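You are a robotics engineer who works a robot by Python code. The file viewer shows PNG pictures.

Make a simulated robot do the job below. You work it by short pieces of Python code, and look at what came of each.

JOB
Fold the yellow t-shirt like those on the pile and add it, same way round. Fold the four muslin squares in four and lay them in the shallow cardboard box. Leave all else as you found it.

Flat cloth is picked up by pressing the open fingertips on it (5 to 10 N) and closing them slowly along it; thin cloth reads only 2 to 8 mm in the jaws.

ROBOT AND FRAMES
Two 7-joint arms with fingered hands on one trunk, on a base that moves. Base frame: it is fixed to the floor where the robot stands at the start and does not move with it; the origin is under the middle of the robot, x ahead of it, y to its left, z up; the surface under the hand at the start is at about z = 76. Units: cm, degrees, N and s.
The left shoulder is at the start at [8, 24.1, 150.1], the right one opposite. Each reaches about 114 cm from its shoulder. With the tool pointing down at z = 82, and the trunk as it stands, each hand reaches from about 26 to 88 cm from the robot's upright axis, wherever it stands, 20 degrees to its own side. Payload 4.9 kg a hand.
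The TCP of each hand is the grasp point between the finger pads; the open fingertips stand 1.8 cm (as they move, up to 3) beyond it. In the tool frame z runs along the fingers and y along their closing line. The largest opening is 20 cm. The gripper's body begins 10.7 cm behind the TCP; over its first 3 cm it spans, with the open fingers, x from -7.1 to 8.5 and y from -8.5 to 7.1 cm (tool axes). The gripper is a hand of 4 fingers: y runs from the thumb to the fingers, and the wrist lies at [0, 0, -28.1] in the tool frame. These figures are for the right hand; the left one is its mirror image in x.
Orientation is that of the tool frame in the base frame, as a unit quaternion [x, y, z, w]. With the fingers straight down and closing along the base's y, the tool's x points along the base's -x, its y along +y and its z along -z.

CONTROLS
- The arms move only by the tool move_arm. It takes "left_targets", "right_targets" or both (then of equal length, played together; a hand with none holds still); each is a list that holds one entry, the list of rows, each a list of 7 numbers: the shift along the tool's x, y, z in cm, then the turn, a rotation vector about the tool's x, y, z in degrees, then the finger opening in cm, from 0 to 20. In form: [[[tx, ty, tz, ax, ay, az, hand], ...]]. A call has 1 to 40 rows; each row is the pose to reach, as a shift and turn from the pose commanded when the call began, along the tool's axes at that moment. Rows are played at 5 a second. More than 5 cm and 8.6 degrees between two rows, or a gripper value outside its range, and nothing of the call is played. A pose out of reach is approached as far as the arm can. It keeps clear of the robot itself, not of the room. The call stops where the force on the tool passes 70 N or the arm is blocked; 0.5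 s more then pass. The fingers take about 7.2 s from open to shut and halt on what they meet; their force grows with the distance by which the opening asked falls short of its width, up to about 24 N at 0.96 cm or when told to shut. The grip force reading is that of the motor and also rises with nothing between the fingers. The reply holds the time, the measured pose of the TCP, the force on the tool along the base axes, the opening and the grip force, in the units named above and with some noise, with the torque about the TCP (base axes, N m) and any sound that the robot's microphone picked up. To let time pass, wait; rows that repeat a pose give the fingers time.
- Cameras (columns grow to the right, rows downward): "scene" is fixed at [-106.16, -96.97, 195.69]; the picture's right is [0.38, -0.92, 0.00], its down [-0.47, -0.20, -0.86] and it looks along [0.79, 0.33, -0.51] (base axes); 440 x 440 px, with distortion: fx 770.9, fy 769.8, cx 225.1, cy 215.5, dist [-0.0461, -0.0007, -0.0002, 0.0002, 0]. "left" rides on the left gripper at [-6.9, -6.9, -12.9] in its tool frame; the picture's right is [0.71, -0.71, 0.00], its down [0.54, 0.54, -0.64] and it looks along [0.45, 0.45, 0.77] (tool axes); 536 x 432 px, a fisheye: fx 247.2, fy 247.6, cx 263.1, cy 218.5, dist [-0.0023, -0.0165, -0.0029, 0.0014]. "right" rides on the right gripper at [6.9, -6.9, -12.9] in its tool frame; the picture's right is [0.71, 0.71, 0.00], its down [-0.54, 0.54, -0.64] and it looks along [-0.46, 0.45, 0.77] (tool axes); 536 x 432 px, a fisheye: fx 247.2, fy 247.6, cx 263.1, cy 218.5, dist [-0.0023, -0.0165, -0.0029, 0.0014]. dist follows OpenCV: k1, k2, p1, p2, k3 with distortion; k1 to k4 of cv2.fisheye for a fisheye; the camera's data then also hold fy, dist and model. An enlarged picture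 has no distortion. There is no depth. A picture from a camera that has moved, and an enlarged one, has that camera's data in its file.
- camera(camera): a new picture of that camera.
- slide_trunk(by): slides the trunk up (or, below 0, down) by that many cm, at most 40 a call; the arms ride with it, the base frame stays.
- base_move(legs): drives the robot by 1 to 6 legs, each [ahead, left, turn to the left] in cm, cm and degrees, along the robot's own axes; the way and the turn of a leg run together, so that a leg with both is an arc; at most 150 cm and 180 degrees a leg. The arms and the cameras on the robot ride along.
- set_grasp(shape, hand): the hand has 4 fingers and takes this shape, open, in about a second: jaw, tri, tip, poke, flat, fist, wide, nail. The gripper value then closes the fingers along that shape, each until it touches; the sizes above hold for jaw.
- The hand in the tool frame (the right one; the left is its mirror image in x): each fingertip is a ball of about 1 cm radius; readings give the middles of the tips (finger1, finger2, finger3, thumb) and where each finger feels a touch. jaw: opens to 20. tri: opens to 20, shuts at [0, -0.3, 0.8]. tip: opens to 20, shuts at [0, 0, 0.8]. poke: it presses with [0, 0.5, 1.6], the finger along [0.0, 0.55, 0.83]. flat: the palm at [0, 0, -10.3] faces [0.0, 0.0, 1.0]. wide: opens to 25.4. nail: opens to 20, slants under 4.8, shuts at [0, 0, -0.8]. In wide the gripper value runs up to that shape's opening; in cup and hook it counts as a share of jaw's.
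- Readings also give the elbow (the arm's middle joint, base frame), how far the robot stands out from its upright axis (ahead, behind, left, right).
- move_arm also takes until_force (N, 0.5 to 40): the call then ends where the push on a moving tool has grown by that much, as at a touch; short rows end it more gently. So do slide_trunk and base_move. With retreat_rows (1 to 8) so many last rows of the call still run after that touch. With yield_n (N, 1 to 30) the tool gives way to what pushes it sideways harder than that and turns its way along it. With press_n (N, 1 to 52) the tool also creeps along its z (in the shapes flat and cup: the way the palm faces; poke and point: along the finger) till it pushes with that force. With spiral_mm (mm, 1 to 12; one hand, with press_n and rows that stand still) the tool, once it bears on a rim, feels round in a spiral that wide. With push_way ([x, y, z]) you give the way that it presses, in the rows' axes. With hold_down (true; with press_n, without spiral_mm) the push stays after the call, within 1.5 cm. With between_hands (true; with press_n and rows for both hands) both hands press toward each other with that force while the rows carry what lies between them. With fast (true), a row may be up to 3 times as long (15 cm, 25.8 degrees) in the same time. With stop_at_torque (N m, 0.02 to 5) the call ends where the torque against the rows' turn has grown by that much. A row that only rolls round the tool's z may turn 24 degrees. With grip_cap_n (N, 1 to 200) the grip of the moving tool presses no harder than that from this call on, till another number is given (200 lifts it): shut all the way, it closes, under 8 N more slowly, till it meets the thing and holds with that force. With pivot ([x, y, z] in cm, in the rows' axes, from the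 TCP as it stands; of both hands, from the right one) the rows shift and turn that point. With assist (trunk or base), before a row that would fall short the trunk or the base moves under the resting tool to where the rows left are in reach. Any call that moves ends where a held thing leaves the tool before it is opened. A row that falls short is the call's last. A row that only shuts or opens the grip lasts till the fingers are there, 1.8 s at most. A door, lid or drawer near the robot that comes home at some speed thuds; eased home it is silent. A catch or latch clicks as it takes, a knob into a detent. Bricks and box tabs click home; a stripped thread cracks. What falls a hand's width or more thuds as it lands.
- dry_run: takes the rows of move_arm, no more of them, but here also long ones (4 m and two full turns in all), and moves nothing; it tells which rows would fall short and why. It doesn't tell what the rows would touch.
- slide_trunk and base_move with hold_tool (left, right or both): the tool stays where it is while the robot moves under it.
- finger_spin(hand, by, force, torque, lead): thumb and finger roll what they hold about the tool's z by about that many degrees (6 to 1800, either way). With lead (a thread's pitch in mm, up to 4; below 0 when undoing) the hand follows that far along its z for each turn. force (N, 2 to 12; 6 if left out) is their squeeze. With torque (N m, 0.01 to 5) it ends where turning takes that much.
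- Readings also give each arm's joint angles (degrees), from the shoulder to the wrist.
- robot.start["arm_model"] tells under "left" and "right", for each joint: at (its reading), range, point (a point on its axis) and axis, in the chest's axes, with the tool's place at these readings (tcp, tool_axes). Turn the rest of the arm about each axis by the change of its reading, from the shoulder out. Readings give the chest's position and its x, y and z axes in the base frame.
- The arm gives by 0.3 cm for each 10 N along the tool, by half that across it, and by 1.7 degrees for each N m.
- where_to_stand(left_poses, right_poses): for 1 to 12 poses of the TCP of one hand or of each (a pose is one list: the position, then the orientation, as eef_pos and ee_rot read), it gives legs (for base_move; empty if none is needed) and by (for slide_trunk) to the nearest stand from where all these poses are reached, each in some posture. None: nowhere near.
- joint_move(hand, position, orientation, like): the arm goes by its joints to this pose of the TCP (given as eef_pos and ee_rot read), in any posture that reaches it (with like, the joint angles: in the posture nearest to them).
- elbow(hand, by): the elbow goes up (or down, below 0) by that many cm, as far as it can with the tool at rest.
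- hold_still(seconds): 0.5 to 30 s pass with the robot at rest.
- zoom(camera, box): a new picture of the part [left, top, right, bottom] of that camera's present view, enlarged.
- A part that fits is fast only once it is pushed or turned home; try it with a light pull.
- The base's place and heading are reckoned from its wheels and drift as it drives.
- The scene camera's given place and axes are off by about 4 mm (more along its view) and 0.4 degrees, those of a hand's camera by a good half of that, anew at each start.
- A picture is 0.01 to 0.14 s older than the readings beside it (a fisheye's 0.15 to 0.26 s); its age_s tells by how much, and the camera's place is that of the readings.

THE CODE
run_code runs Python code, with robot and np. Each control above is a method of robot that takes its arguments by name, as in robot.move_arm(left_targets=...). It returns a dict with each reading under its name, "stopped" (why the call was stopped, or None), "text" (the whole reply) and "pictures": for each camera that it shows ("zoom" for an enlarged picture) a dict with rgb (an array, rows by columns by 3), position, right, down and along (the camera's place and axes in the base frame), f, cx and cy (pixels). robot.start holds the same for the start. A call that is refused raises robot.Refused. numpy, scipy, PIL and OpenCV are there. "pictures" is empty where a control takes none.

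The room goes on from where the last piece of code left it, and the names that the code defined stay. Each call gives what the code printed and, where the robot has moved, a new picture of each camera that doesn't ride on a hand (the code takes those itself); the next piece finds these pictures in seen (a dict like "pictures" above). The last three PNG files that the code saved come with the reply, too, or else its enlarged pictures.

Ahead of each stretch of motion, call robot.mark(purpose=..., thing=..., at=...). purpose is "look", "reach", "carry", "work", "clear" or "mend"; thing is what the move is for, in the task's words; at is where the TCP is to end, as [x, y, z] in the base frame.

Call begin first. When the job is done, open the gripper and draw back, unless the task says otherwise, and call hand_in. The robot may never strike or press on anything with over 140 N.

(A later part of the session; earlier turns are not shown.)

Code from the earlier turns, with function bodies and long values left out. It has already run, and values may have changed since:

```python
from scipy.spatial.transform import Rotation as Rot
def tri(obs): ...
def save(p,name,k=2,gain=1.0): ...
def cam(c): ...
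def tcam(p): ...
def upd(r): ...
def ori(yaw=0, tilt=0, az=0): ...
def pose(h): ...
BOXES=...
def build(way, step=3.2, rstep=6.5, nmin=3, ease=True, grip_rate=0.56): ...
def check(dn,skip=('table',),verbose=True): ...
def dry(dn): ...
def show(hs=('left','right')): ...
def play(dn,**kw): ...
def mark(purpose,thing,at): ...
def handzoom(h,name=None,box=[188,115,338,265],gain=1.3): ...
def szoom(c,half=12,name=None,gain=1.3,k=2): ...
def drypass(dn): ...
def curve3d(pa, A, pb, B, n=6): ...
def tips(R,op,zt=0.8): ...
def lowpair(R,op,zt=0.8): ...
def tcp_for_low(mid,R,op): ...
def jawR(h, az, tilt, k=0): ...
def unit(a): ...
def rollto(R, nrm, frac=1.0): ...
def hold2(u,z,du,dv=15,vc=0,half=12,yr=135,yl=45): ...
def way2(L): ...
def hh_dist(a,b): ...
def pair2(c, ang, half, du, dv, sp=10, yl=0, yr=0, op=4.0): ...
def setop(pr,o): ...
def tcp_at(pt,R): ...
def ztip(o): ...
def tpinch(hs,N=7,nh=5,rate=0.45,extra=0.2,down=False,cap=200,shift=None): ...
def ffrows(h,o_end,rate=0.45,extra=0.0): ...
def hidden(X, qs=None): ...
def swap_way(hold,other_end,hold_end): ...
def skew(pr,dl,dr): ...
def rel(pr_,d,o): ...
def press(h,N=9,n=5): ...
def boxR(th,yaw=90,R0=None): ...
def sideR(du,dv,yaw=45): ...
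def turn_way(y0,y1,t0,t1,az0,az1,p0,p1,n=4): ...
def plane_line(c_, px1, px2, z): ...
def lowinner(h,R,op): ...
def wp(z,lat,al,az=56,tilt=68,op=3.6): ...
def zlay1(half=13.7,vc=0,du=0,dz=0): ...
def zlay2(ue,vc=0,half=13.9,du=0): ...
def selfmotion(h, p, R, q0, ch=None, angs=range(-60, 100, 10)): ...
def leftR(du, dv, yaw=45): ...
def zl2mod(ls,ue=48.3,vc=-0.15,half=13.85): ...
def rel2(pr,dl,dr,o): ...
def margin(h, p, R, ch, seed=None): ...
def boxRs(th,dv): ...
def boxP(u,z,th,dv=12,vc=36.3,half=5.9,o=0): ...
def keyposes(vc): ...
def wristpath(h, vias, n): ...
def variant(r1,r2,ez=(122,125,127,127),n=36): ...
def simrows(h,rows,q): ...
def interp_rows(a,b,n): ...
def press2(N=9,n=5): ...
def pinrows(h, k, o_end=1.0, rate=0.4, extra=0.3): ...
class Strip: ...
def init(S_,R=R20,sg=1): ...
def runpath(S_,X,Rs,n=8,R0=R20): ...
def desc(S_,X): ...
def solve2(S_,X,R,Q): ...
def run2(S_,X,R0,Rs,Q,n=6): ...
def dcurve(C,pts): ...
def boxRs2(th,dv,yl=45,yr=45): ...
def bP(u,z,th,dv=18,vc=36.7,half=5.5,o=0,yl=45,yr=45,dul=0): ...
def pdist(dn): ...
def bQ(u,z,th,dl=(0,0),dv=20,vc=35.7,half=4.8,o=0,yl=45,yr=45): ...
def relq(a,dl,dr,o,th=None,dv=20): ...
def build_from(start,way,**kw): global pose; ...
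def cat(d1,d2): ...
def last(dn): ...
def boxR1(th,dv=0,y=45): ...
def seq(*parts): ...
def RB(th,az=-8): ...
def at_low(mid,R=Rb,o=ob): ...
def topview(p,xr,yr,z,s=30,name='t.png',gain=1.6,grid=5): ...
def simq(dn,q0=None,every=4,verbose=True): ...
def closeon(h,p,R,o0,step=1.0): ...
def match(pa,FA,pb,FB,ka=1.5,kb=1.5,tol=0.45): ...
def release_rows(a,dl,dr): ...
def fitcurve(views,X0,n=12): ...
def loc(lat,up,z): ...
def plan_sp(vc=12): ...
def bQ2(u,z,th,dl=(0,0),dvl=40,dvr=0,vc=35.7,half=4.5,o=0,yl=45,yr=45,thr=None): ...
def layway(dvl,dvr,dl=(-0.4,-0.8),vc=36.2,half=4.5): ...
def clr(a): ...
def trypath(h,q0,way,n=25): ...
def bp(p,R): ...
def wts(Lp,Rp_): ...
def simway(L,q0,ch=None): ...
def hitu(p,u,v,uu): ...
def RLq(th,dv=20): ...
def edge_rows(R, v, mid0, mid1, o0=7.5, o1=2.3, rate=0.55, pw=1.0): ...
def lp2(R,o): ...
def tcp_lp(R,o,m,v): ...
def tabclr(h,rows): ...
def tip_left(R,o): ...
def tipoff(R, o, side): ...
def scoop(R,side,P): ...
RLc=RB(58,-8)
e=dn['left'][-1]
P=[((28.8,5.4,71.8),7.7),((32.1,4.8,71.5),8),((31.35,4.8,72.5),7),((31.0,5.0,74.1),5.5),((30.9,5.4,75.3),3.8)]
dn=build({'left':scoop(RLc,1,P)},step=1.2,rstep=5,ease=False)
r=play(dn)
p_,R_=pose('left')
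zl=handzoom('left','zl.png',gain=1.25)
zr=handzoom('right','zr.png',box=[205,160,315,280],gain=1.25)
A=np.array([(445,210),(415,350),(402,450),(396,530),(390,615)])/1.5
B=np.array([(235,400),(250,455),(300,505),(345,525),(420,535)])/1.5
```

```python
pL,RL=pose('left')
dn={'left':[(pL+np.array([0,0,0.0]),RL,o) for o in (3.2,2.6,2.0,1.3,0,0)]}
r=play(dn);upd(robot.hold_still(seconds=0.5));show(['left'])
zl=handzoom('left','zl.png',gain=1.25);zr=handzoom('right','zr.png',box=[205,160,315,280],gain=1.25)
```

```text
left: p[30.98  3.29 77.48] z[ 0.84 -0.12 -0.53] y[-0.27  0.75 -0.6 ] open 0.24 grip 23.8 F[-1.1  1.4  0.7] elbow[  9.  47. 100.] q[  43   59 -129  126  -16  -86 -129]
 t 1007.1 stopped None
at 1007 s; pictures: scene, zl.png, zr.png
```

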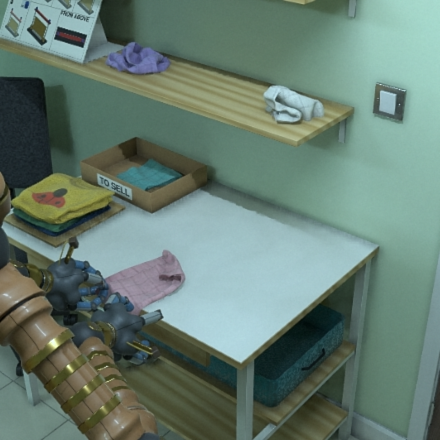

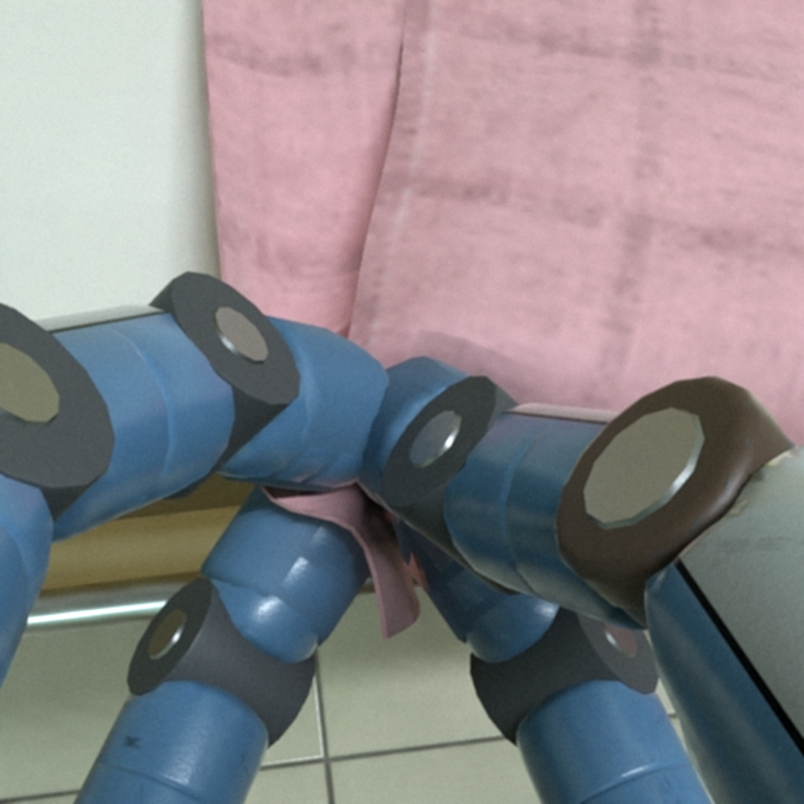

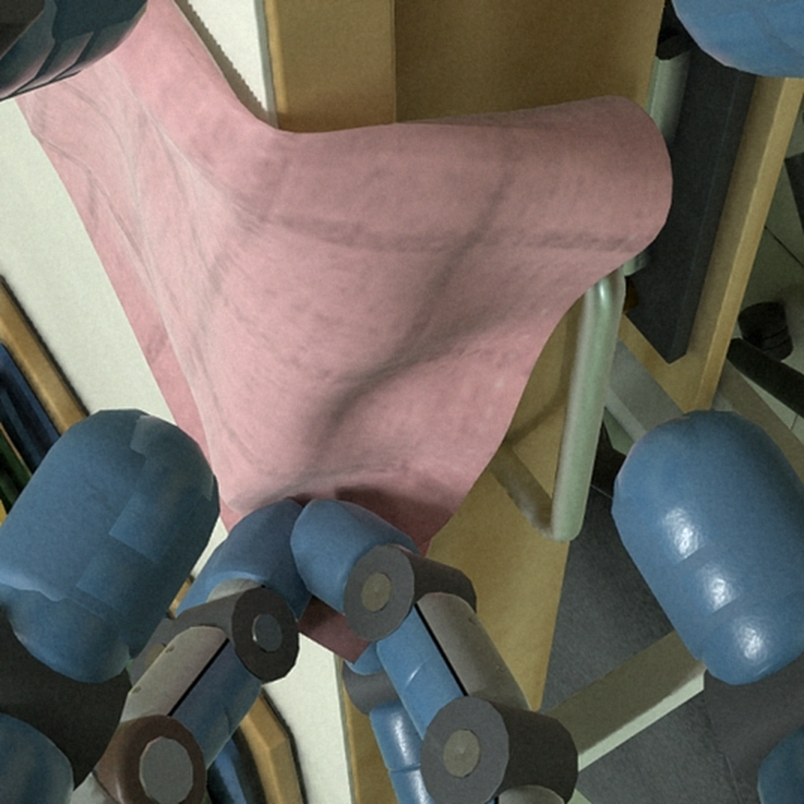

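```python
pL,RL=pose('left');p,R=pose('right')
pk=np.array((27,-20,86.));Rk=jawR('right',40,58,0.5)
way={'left':[(pL+[0.5,0.5,5],RB(54,-10),0),((34,5,91),RB(44,-16),0)],'right':[(p+[0,-2,3],R,7),(pk,Rk,6)]}
dn=build(way,step=2.2,rstep=6);res,hh=check(dn,skip=());simq(dn,every=99)
if hh[0]>=1 and drypass(dn):
    mark('carry','pink muslin square, hang it from one corner',dn['left'][-1][0])
    r=play(dn);upd(robot.hold_still(seconds=0.5));show()
    zl=handzoom('left','zl.png',gain=1.25);save(cam('right'),'r.png',2,1.25);sz=szoom((36,0,84),14,'s.png')
```

```text
check left hand (1.1, 'table', 0) arm (26.3, 'table', 0) ikerr 0 q [  45.   73. -106.  135.   24.  -81. -146.]
 check right hand (5.4, 'table', 0) arm (30.3, 'table', 9) ikerr 0 q [  89.   77. -128.  137.   15.  -24.  -46.]
 rows 10 hand-hand (10.4, 0)
 sim left margin 11 err 0.0 [[45, 73, -106, 135, 24, -81, -146]]
 sim right margin 5 err 0.0 [[89, 77, -128, 137, 15, -24, -46]]
 left: p[34.04  4.99 90.96] z[ 0.67 -0.19 -0.72] y[-0.29  0.82 -0.49] open 0.24 grip 23.7 F[-1.5  1.7  1.3] elbow[ 13.  52. 113.] q[  46   74 -106  136   24  -81 -145]
 right: p[ 26.97 -20.    86.03] z[ 0.65  0.55 -0.53] y[-0.65  0.76 -0.01] open 6.12 grip 0.0 F[ 2.4 -1.2  0.9] elbow[-16. -67. 113.] q[  90   77 -128  138   13  -24  -45]
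 t 1010.4 stopped None
at 1010 s; pictures: scene, zl.png, r.png, s.png
```

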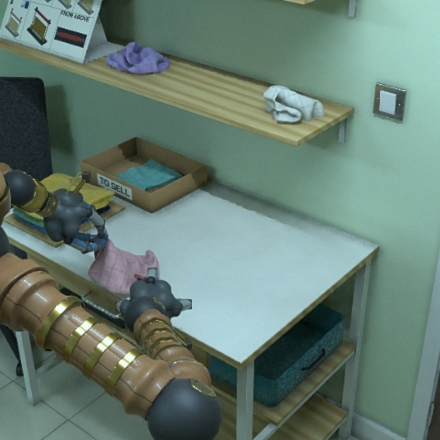

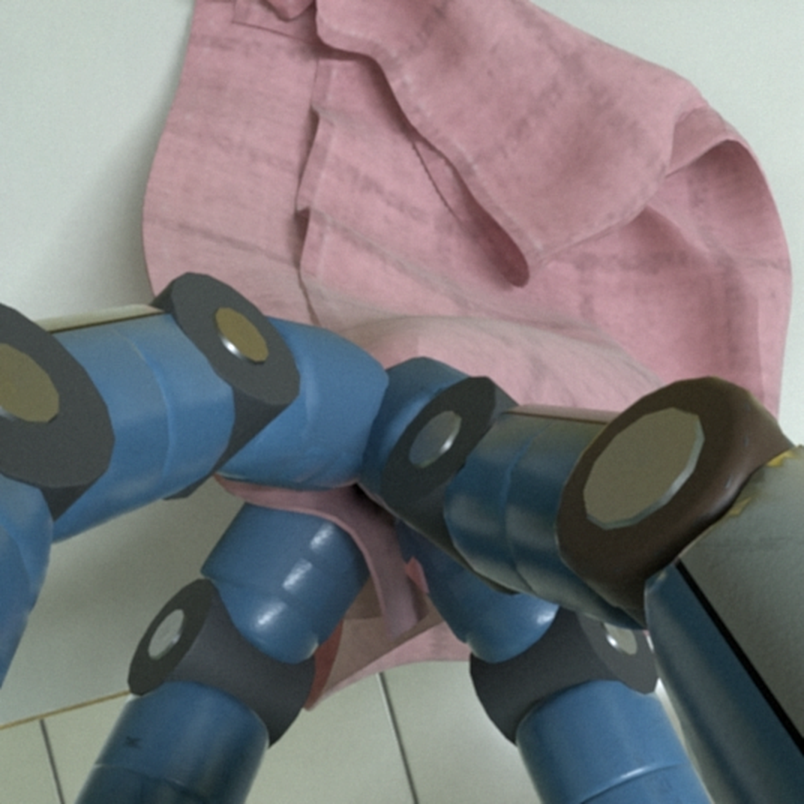

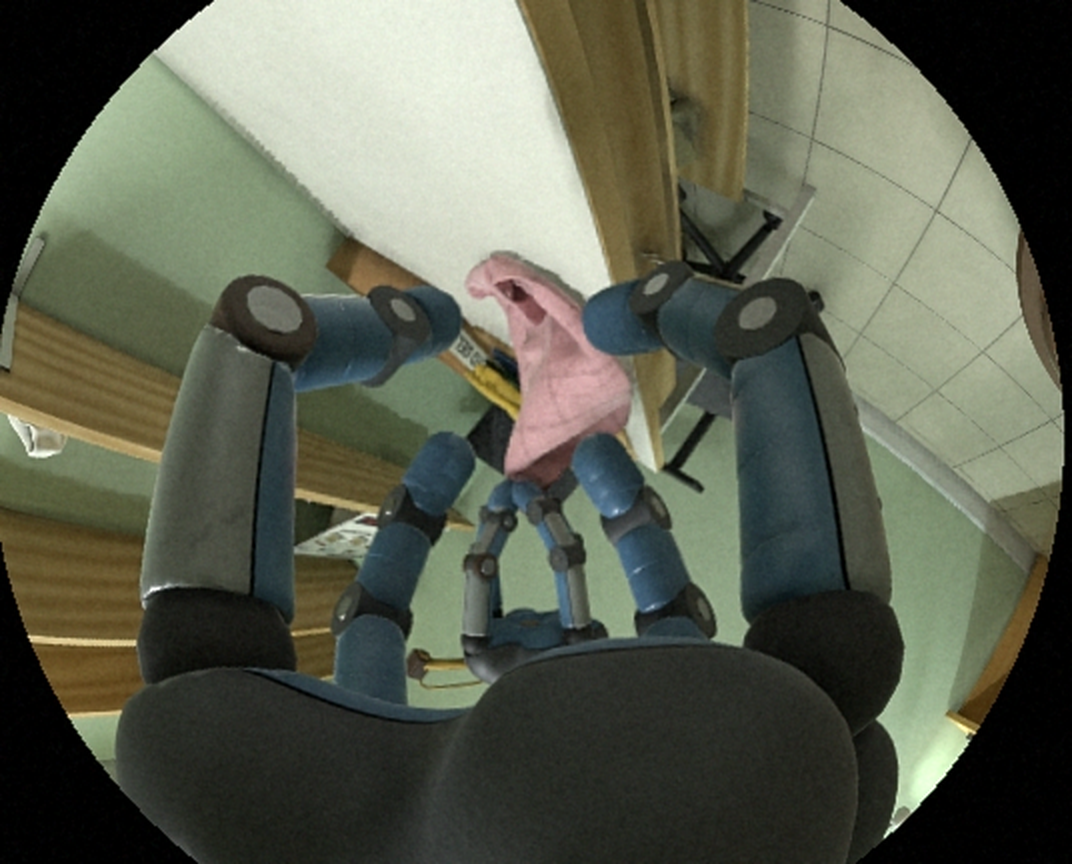

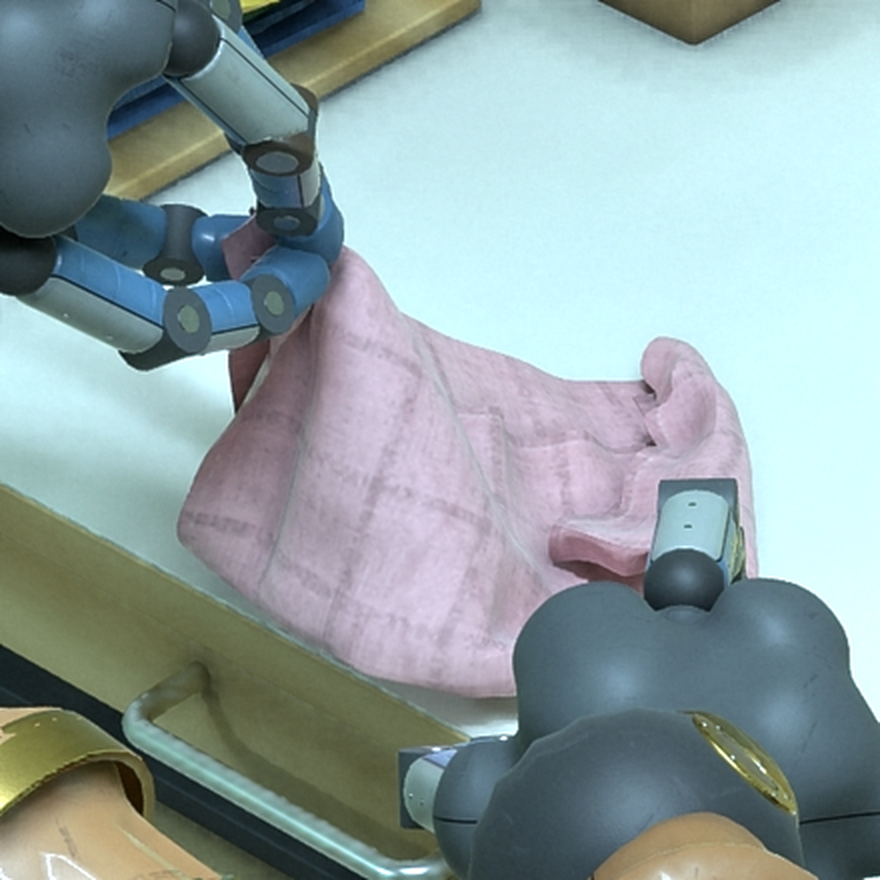

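```python
pL,RL=pose('left');p,R=pose('right')
RLc=bQ2(0,0,57,dvl=18)[0][1];Rr2=bQ2(0,0,57,dvr=18)[1][1]
way={'left':[((31.5,5,85.5),RB(50,-14),0),((28.8,4.5,80),RLc,0),((28.3,4.2,78),RLc,0)],'right':[((26,-18,84),jawR('right',34,57,0.3),6.5),((24.5,-15,80.5),Rr2,7.3),((24.3,-14,79),Rr2,7.5)]}
dn=build(way,step=1.8,rstep=6);res,hh=check(dn,skip=());simq(dn,every=99)
if hh[0]>=1 and drypass(dn):
    mark('mend','pink muslin square, near end back to the table edge',dn['left'][-1][0])
    r=play(dn);upd(robot.hold_still(seconds=0.5));show()
    pl=cam('left');PL=tcam(pl);save(pl,'l.png',2,1.25);pr=cam('right');PR=tcam(pr);save(pr,'r.png',2,1.25);sz=szoom((38,-2,78),15,'s.png')
```

```text
check left hand (3.0, 'table', 9) arm (27.2, 'table', 9) ikerr 0 q [  56.   60. -134.  131.  -20.  -69. -128.]
 check right hand (5.8, 'table', 9) arm (30.4, 'table', 0) ikerr 0 q [  90.   57. -142.  138.  -20.  -51.  -59.]
 rows 10 hand-hand (10.0, 9)
 sim left margin 11 err 0.0 [[56, 60, -134, 131, -20, -69, -128]]
 sim right margin 5 err 0.0 [[90, 57, -142, 138, -20, -51, -59]]
 left: p[28.27  4.2  78.03] z[ 0.8  -0.31 -0.52] y[-0.2   0.67 -0.71] open 0.24 grip 23.9 F[-2.3  3.6  0.8] elbow[  3.  54. 101.] q[  56   60 -134  131  -21  -68 -128]
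 right: p[ 24.32 -13.97  78.99] z[ 0.79  0.31 -0.52] y[-0.57  0.67 -0.47] open 7.44 grip 0.1 F[ 1.8 -2.2  1.5] elbow[-16. -60.  99.] q[  90   57 -142  138  -20  -52  -59]
 t 1013.8 stopped None
at 1014 s; pictures: scene, l.png, r.png, s.png
```

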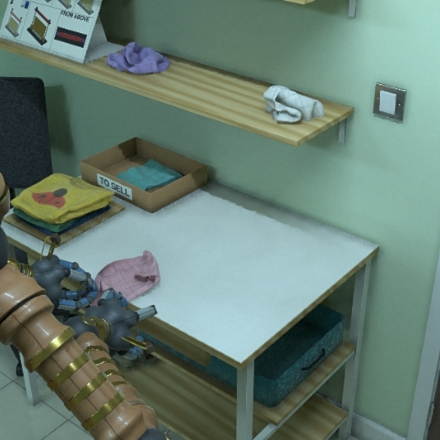

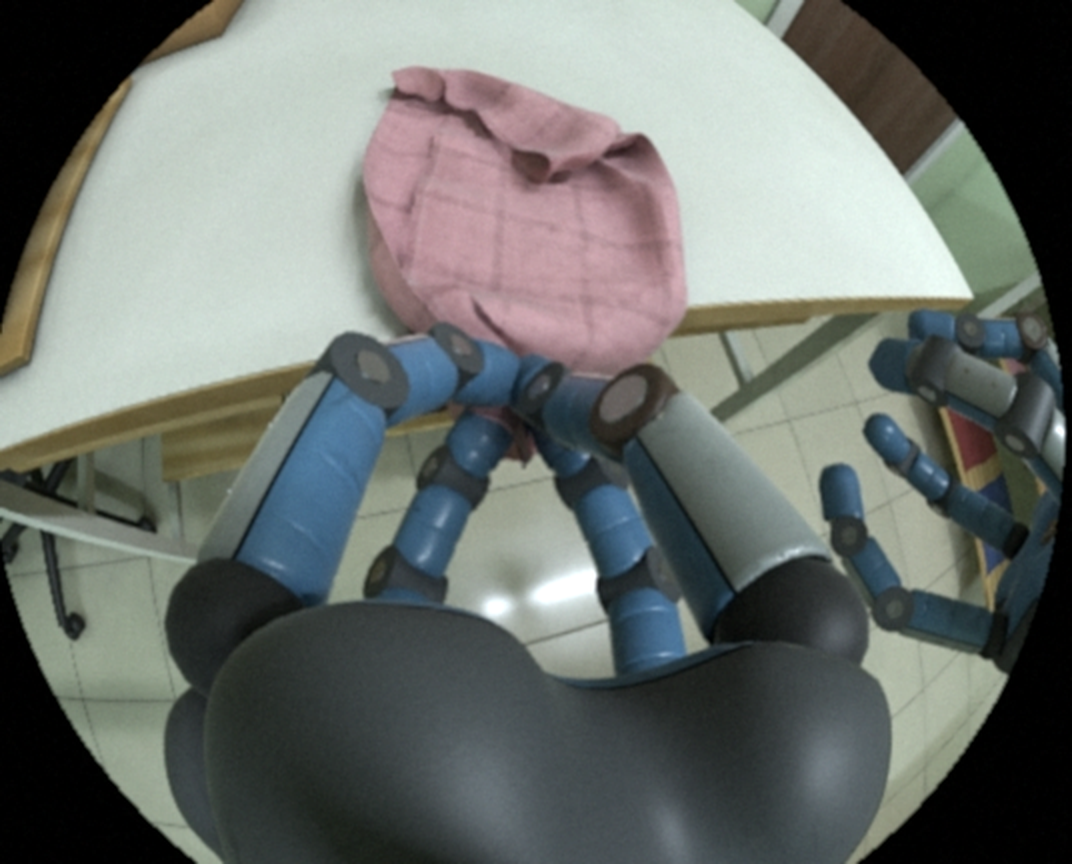

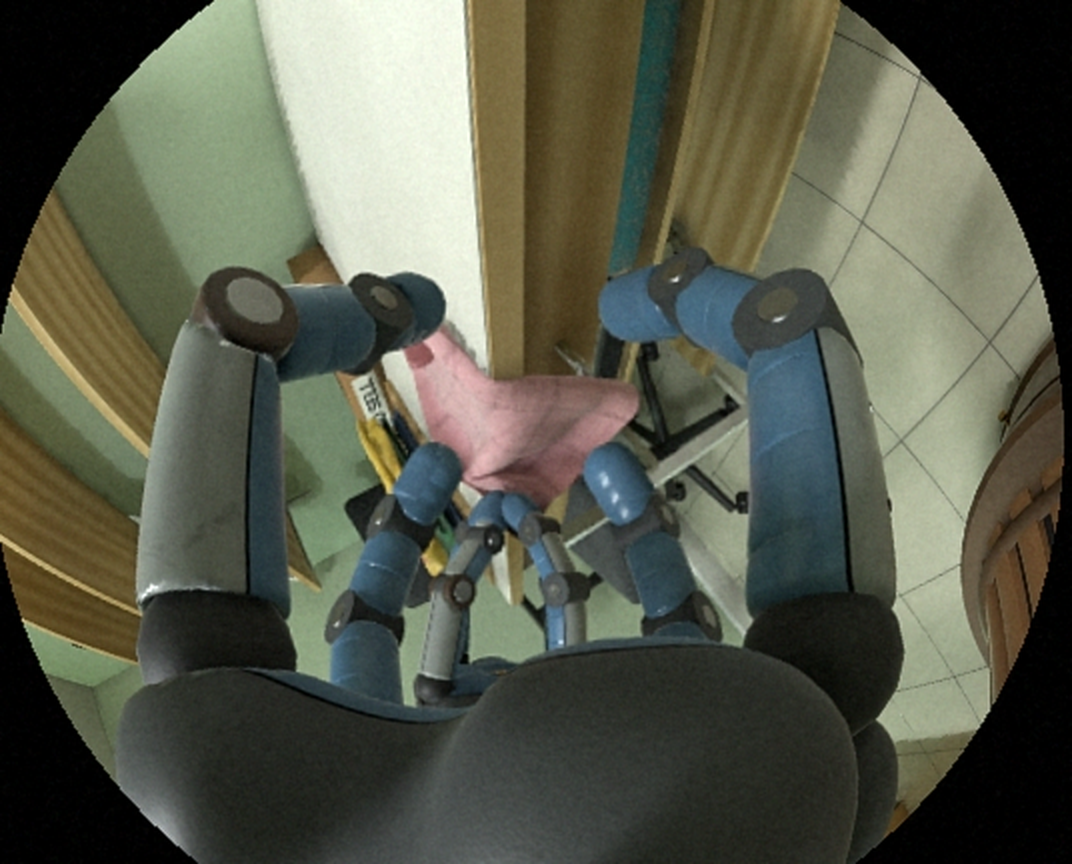

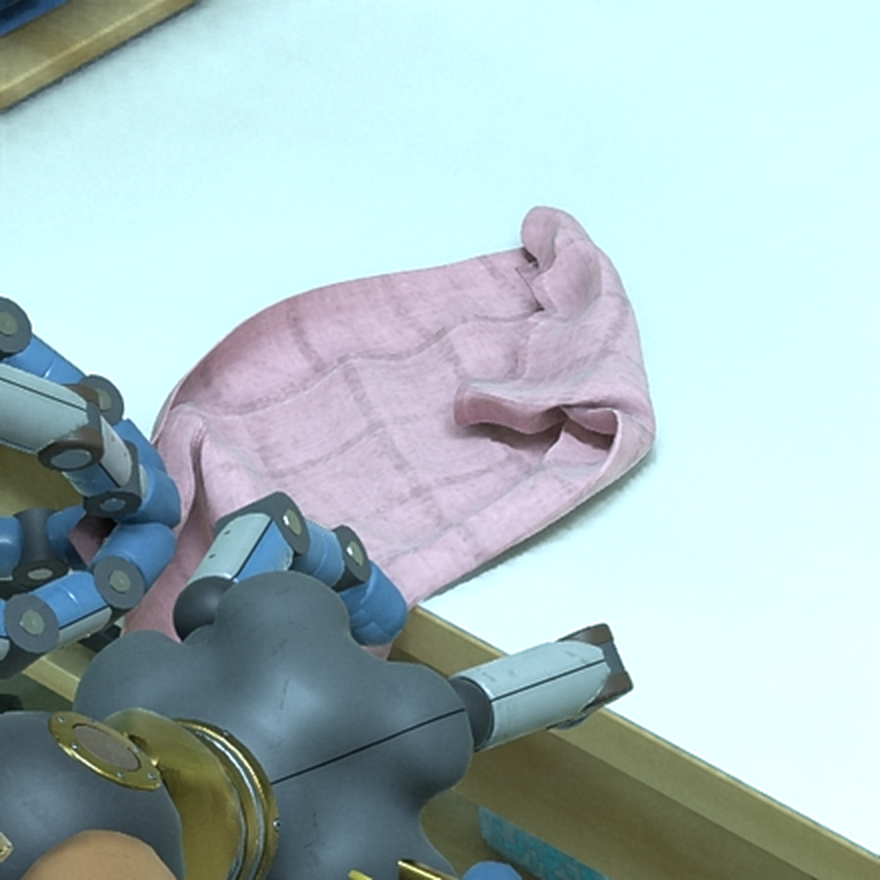

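```python
pL,RL=pose('left');p,R=pose('right')
hp=np.array((42,5,117.));pk=np.array((29,-14,90.));Rk=jawR('right',45,66,1)
way={'left':[((30.5,4.5,86),ori(35,48,-20),0),((35,5,98),ori(65,38,-32),0),((39.5,5,110),ori(110,32,-45),0),(hp,ori(150,30,-52),0)],
     'right':[(p+[0,-2,2],R,7),((26,-17,84),jawR('right',30,60,0.3),6.5),((28,-16,88),jawR('right',40,64,0.7),6),(pk,Rk,5)]}
dn=build(way,step=3.0,rstep=6.5);res,hh=check(dn,skip=());qs=simq(dn,every=6);print(dry(dn)[:200])
print([hidden((hp[0]+uu,hp[1]+uu,zz),qs) for zz in (86,95,108) for uu in (-5,5)])
```

```text
check left hand (3.6, 'table', 0) arm (27.8, 'table', 0) ikerr 0 q [  31.   72.  -51.  110.   74. -103.  -54.]
 check right hand (6.0, 'table', 0) arm (29.3, 'table', 23) ikerr 0 q [  91.   65. -122.  136.   32.  -24.  -25.]
 rows 24 hand-hand (10.6, 0)
 sim left margin 9 err 0.0 [[50, 67, -101, 137, 28, -80, -133], [44, 67, -75, 129, 56, -89, -113], [36, 69, -59, 118, 69, -98, -83], [31, 72, -51, 110, 74, -103, -54]]
 sim right margin 5 err 0.0 [[91, 63, -137, 141, -11, -44, -55], [92, 67, -130, 139, 5, -33, -46], [92, 67, -125, 137, 21, -25, -34], [91, 65, -122, 136, 32, -24, -25]]
every row is in reach
left fingertips at the last pose, as now bent (base frame): [[40.9, -6.4, 115.9], [40.8, -8.1, 116.6], [42.7, -7.9, 117.1], [42.1, -7.0, 116.2]]
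right fingertips at the last pose
[6.2, 11.8, 12.1, 17.5, 19.7, 22.9]
at 1014 s; pictures: scene
```

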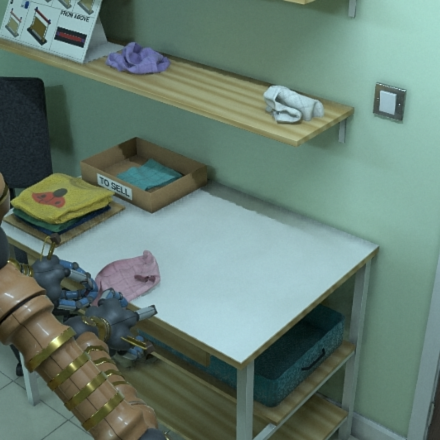

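```python
way['left'][2]=((39.5,5,110),ori(110,38,-47),0);way['left'][3]=(hp,ori(150,40,-55),0)
dn=build(way,step=3.0,rstep=6.5);res,hh=check(dn,skip=())
if hh[0]>=1 and drypass(dn):
    mark('mend','pink muslin square, hang it free',hp)
    r=play(dn);upd(robot.hold_still(seconds=0.8));show()
    pl=cam('left');pr=cam('right');PL=tcam(pl);PR=tcam(pr);save(pl,'l.png',2,1.3);save(pr,'r.png',2,1.3);sz=szoom((42,4,100),21,'s.png')
```

```text
check left hand (3.5, 'table', 0) arm (27.1, 'pile', 23) ikerr 0 q [ 35.  66. -50. 115.  72. -95. -56.]
 check right hand (6.0, 'table', 0) arm (29.3, 'table', 24) ikerr 0 q [  91.   65. -122.  136.   32.  -24.  -25.]
 rows 25 hand-hand (10.6, 0)
 left: p[ 42.03   5.02 116.95] z[ 0.38 -0.52 -0.77] y[-0.55 -0.79  0.27] open 0.24 grip 24.1 F[-2.1  1.  -0.1] elbow[ 16.  46. 110.] q[ 36  66 -50 117  72 -95 -55]
 right: p[ 28.98 -14.09  90.01] z[ 0.65  0.65 -0.4 ] y[-0.3   0.7   0.64] open 4.98 grip 0.0 F[ 1.7 -0.5  2.4] elbow[-17. -63. 104.] q[  92   64 -122  137   31  -25  -25]
 t 1020.7 stopped None
at 1021 s; pictures: scene, l.png, r.png, s.png
```

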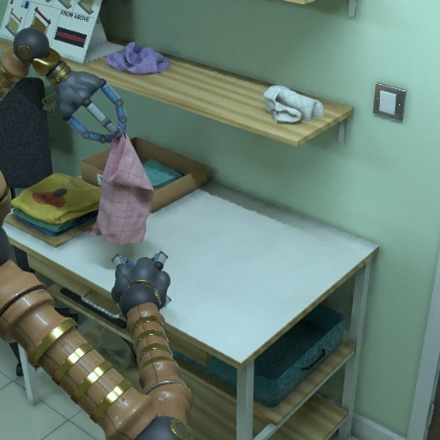

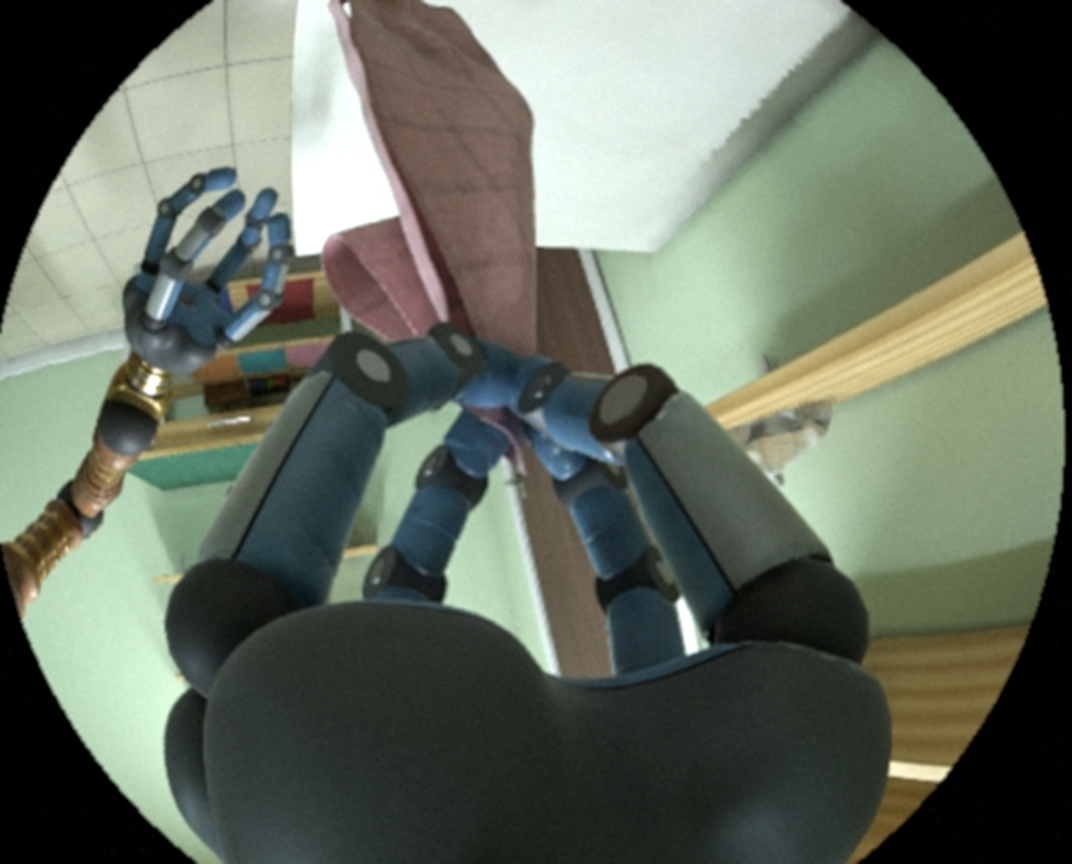

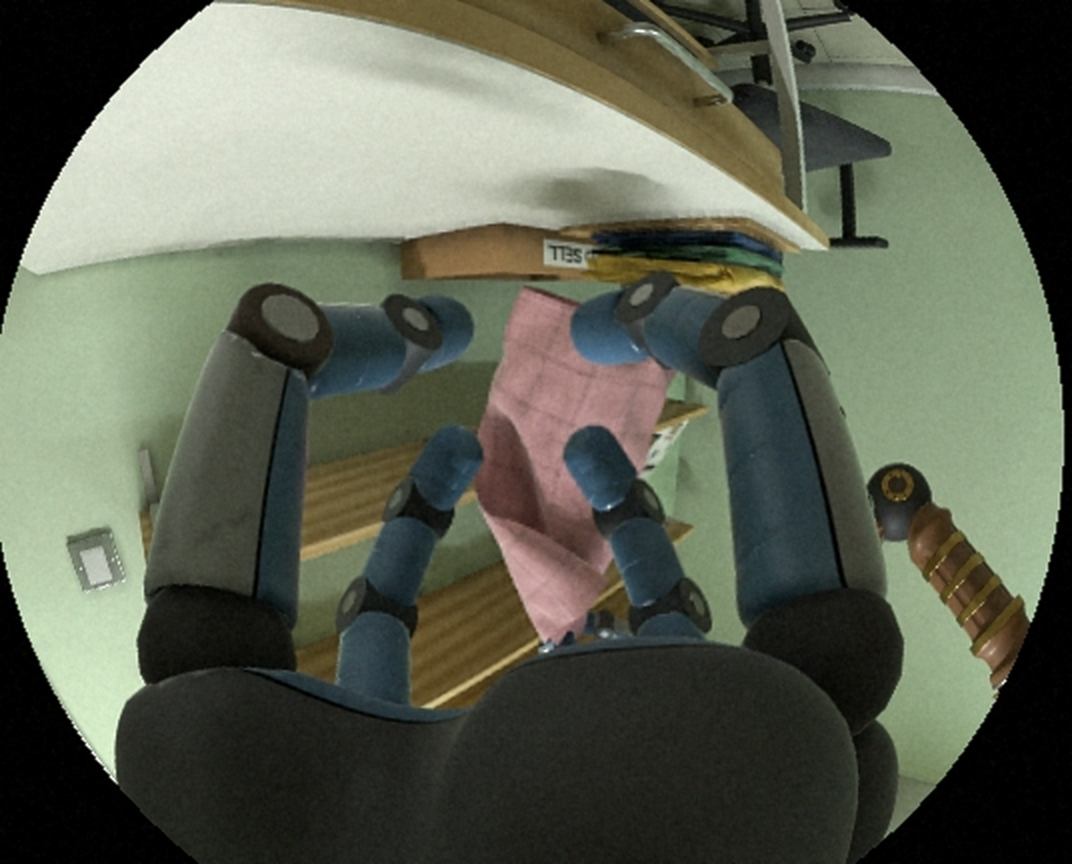

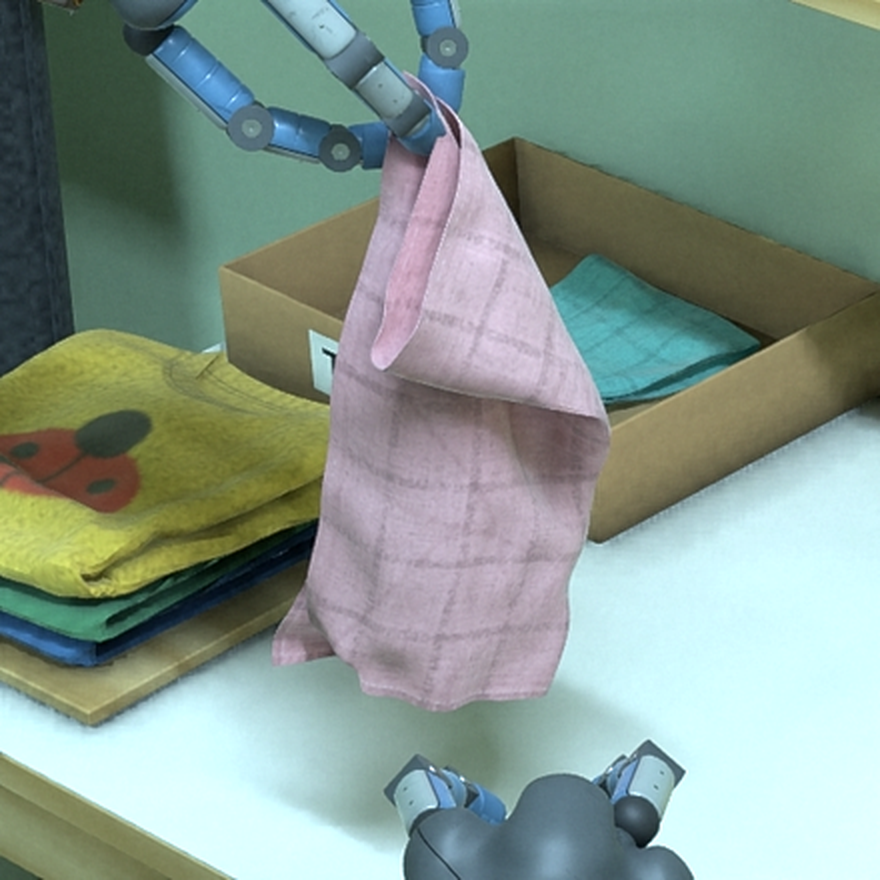

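```python
sz2=szoom((39,8,89),8,'s.png')
zl=handzoom('left','zl.png',box=[150,0,260,110],gain=1.7)
zr=handzoom('right','zr.png',box=[230,130,360,260],gain=1.3)
```

```text
at 1021 s; pictures: s.png, zl.png, zr.png
```

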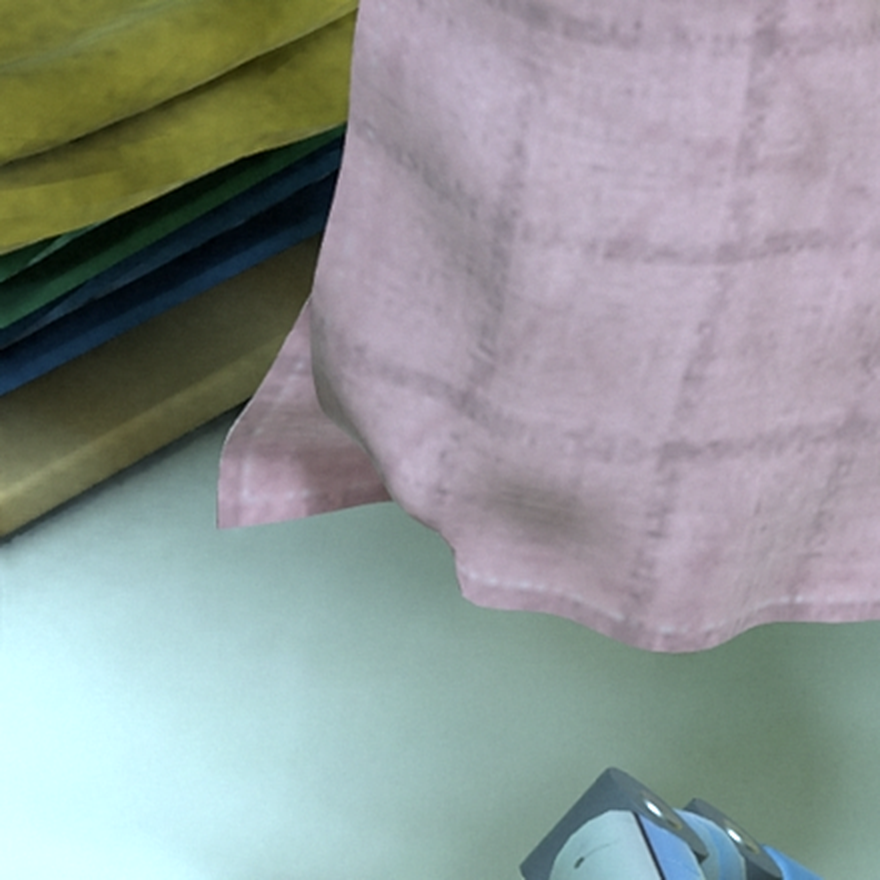

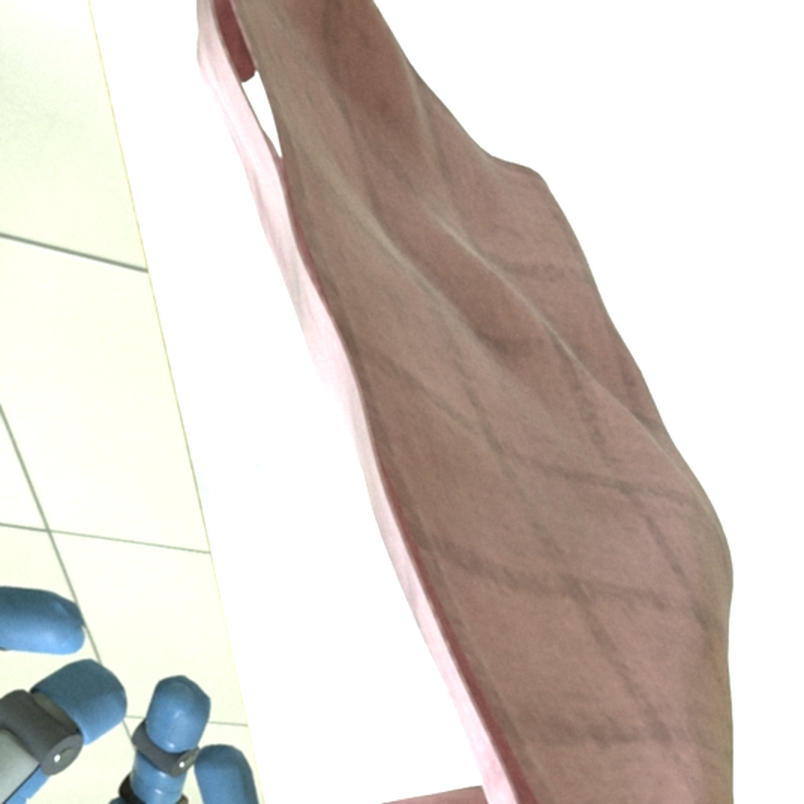

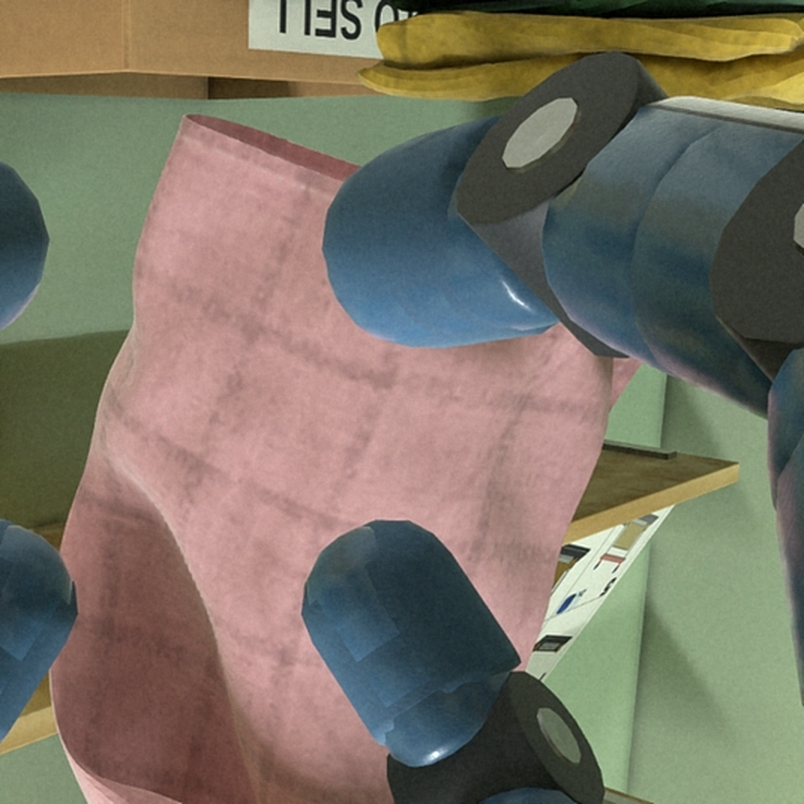

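```python
sz3=szoom((38,2,108),10,'s.png')
zl=handzoom('left','zl.png',box=[150,95,270,215],gain=1.5)
zr=handzoom('right','zr.png',box=[225,225,335,335],gain=1.3)
print('tip',tri([(sz,380/2,368/2),(PL,328/2,243/2)]),tri([(sz,380/2,368/2),(PR,605/2,572/2)]))
print('crease end',tri([(sz,600/2,418/2),(PR,490/2,512/2)]))
print('tail crease',tri([(sz,547/2,695/2),(PR,525/2,288/2)]))
print('A',tri([(sz,273/2,666/2),(PR,680/2,355/2)]))
```

```text
tip (array([ 36.31,   1.62, 107.27]), [0.03, 0.03]) (array([ 36.81,   2.31, 106.83]), [0.11, 0.11])
crease end (array([ 44.99,  -2.94, 102.53]), [0.57, 0.57])
tail crease (array([44.57,  0.92, 85.57]), [0.21, 0.21])
A (array([34.21,  7.88, 89.98]), [0.63, 0.63])
at 1021 s; pictures: s.png, zl.png, zr.png
```

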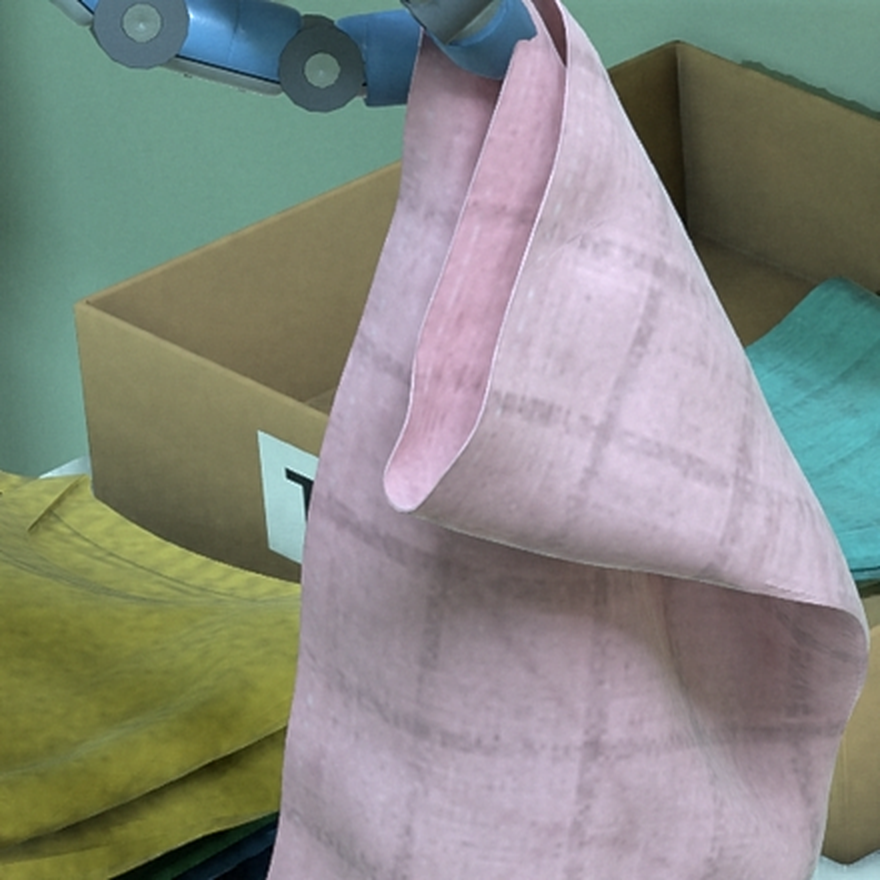

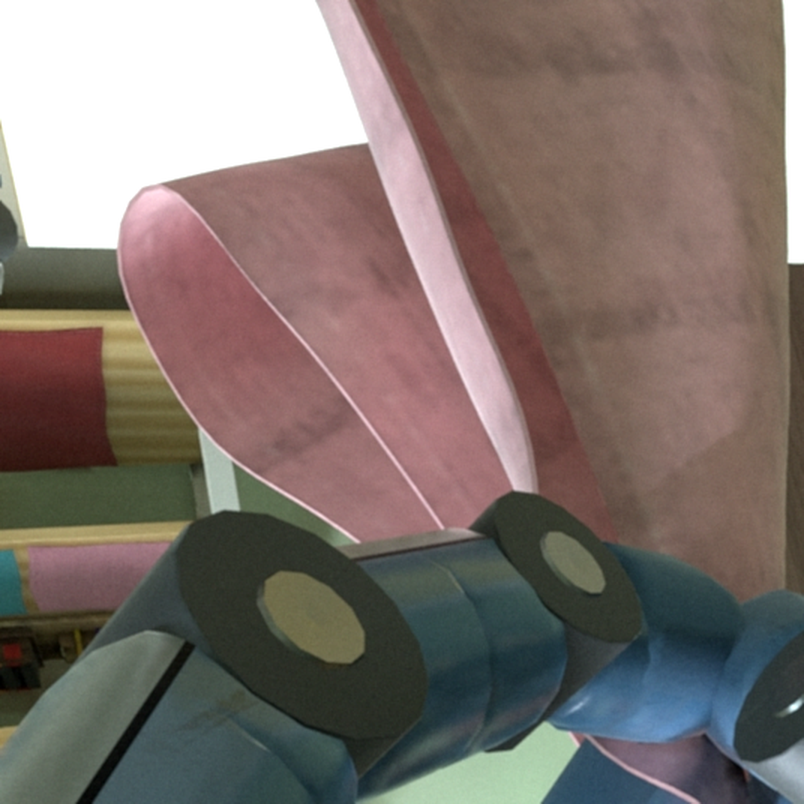

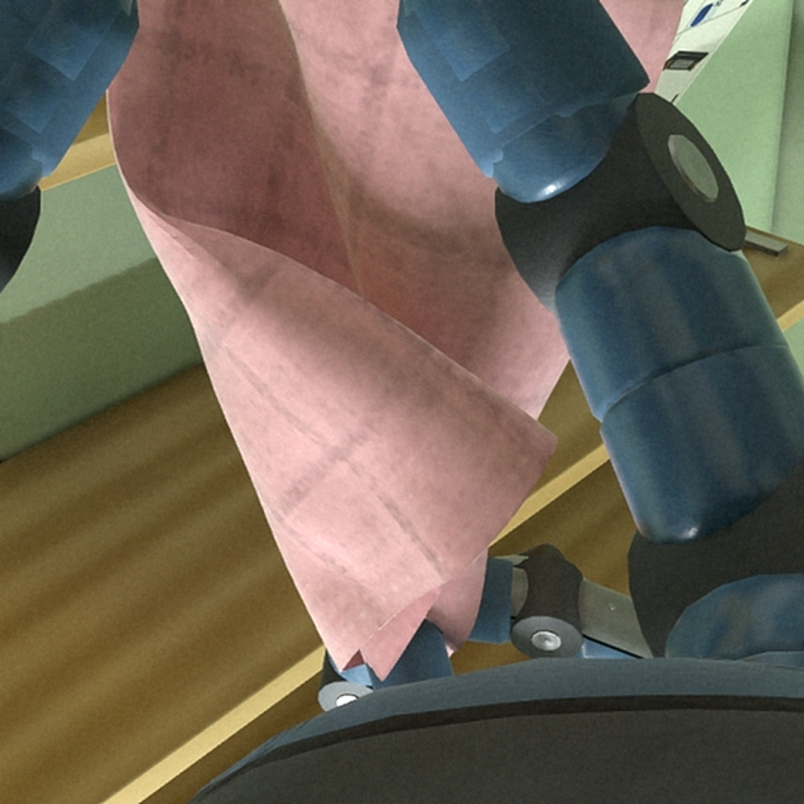

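```python
def frameR(h,ez,up):
    # tool z along ez; camera on the side opposite to 'up'
    ez=unit(np.array(ez,float));ed=-unit(np.array(up,float)-np.dot(up,ez)*ez)
    if h=='right':
        ex=np.cross(ez,ed);x=(ex+ed)/2**.5;y=(ex-ed)/2**.5
    else:
        ex=np.cross(ez,ed);x=(ex-ed)/2**.5;y=-(ex+ed)/2**.5
    M=np.array([x,y,ez]).T;assert np.linalg.det(M)>0.99
    return Rot.from_matrix(M)
Z=Rot.from_euler('z',58,degrees=True);pL,RL=pose('left');p,R=pose('right')
hp=np.array((43,5,115.5))
tip=hp+Z.apply(np.array((36.4,1.8,107.2))-pL);cd=Z.apply(unit(np.array([8.6,-4.8,-4.7])));td=Z.apply(unit(np.array([5.9,2.8,9.2])))
ezt=unit(0.96*cd+0.26*td);Rt=frameR('right',ezt,td);print(tip.round(1),ezt.round(2))
pre=tip+2.5*td-5.5*ezt
way={'left':[(hp,ori(208,40,-55),0)],'right':[(pre+np.array([-1.5,-2,-1]),Rt,5)]}
dn=build(way,step=2.4,rstep=6);res,hh=check(dn,skip=());qs=simq(dn,every=6);print(dry(dn)[:200]);print(hidden(tip,qs))
print(hh_dist((hp,ori(208,40,-55),0),(tip+2.5*td+1.6*cd,Rt,5)))
```

```text
[ 42.7  -1.5 105.8] [ 0.79  0.58 -0.21]
 check left hand (22.0, 'shelf', 10) arm (24.5, 'pile', 11) ikerr 0 q [  31.   61.  -45.  114.   67. -100.   -2.]
 check right hand (11.4, 'table', 0) arm (29.7, 'table', 0) ikerr 0 q [ 70.  55. -98. 141.  15. -46. -27.]
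 rows 12 hand-hand (8.5, 11)
 sim left margin 15 err 0.0 [[33, 63, -48, 115, 70, -98, -27], [31, 61, -45, 114, 67, -100, -2]]
 sim right margin 5 err 0.0 [[83, 57, -110, 141, 22, -37, -26], [70, 55, -98, 141, 15, -46, -27]]
every row is in reach
left fingertips at the last pose, as now bent (base frame): [[41.4, -7.9, 115.0], [42.8, -8.7, 115.9], [43.9, -7.1, 115.2], [42.7, -7.4, 114.7]]
right fingertips at the last pose
6.8
4.2
at 1021 s; pictures: scene
```

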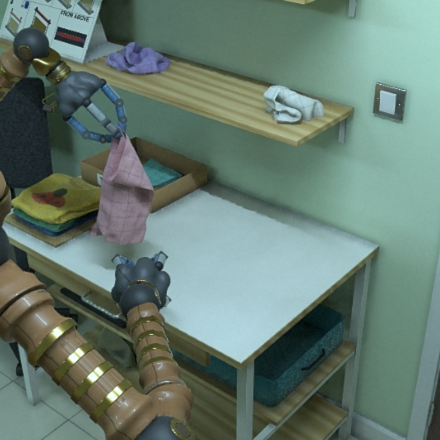

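```python
mark('reach','pink muslin square, crease corner',dn['right'][-1][0])
r=play(dn);upd(robot.hold_still(seconds=0.8));show()
zr=handzoom('right','zr.png',box=[188,110,358,280],gain=1.3);sz=szoom((44,0,106),12,'s.png');zl=handzoom('left','zl.png',box=[130,60,300,230],gain=1.5)
```

```text
left: p[ 42.89   5.08 115.55] z[ 0.37 -0.53 -0.77] y[ 0.33 -0.69  0.64] open 0.24 grip 24.0 F[-1.2  2.3  0.5] elbow[ 16.  43. 107.] q[  32   61  -46  115   68 -100   -1]
 right: p[ 37.14  -5.22 107.92] z[ 0.79  0.58 -0.21] y[-0.5   0.8   0.33] open 4.98 grip 0.0 F[ 2.8 -2.7  2.8] elbow[ -3. -56. 100.] q[ 69  55 -98 142  15 -47 -27]
 t 1025.3 stopped None
at 1025 s; pictures: scene, zr.png, s.png, zl.png
```

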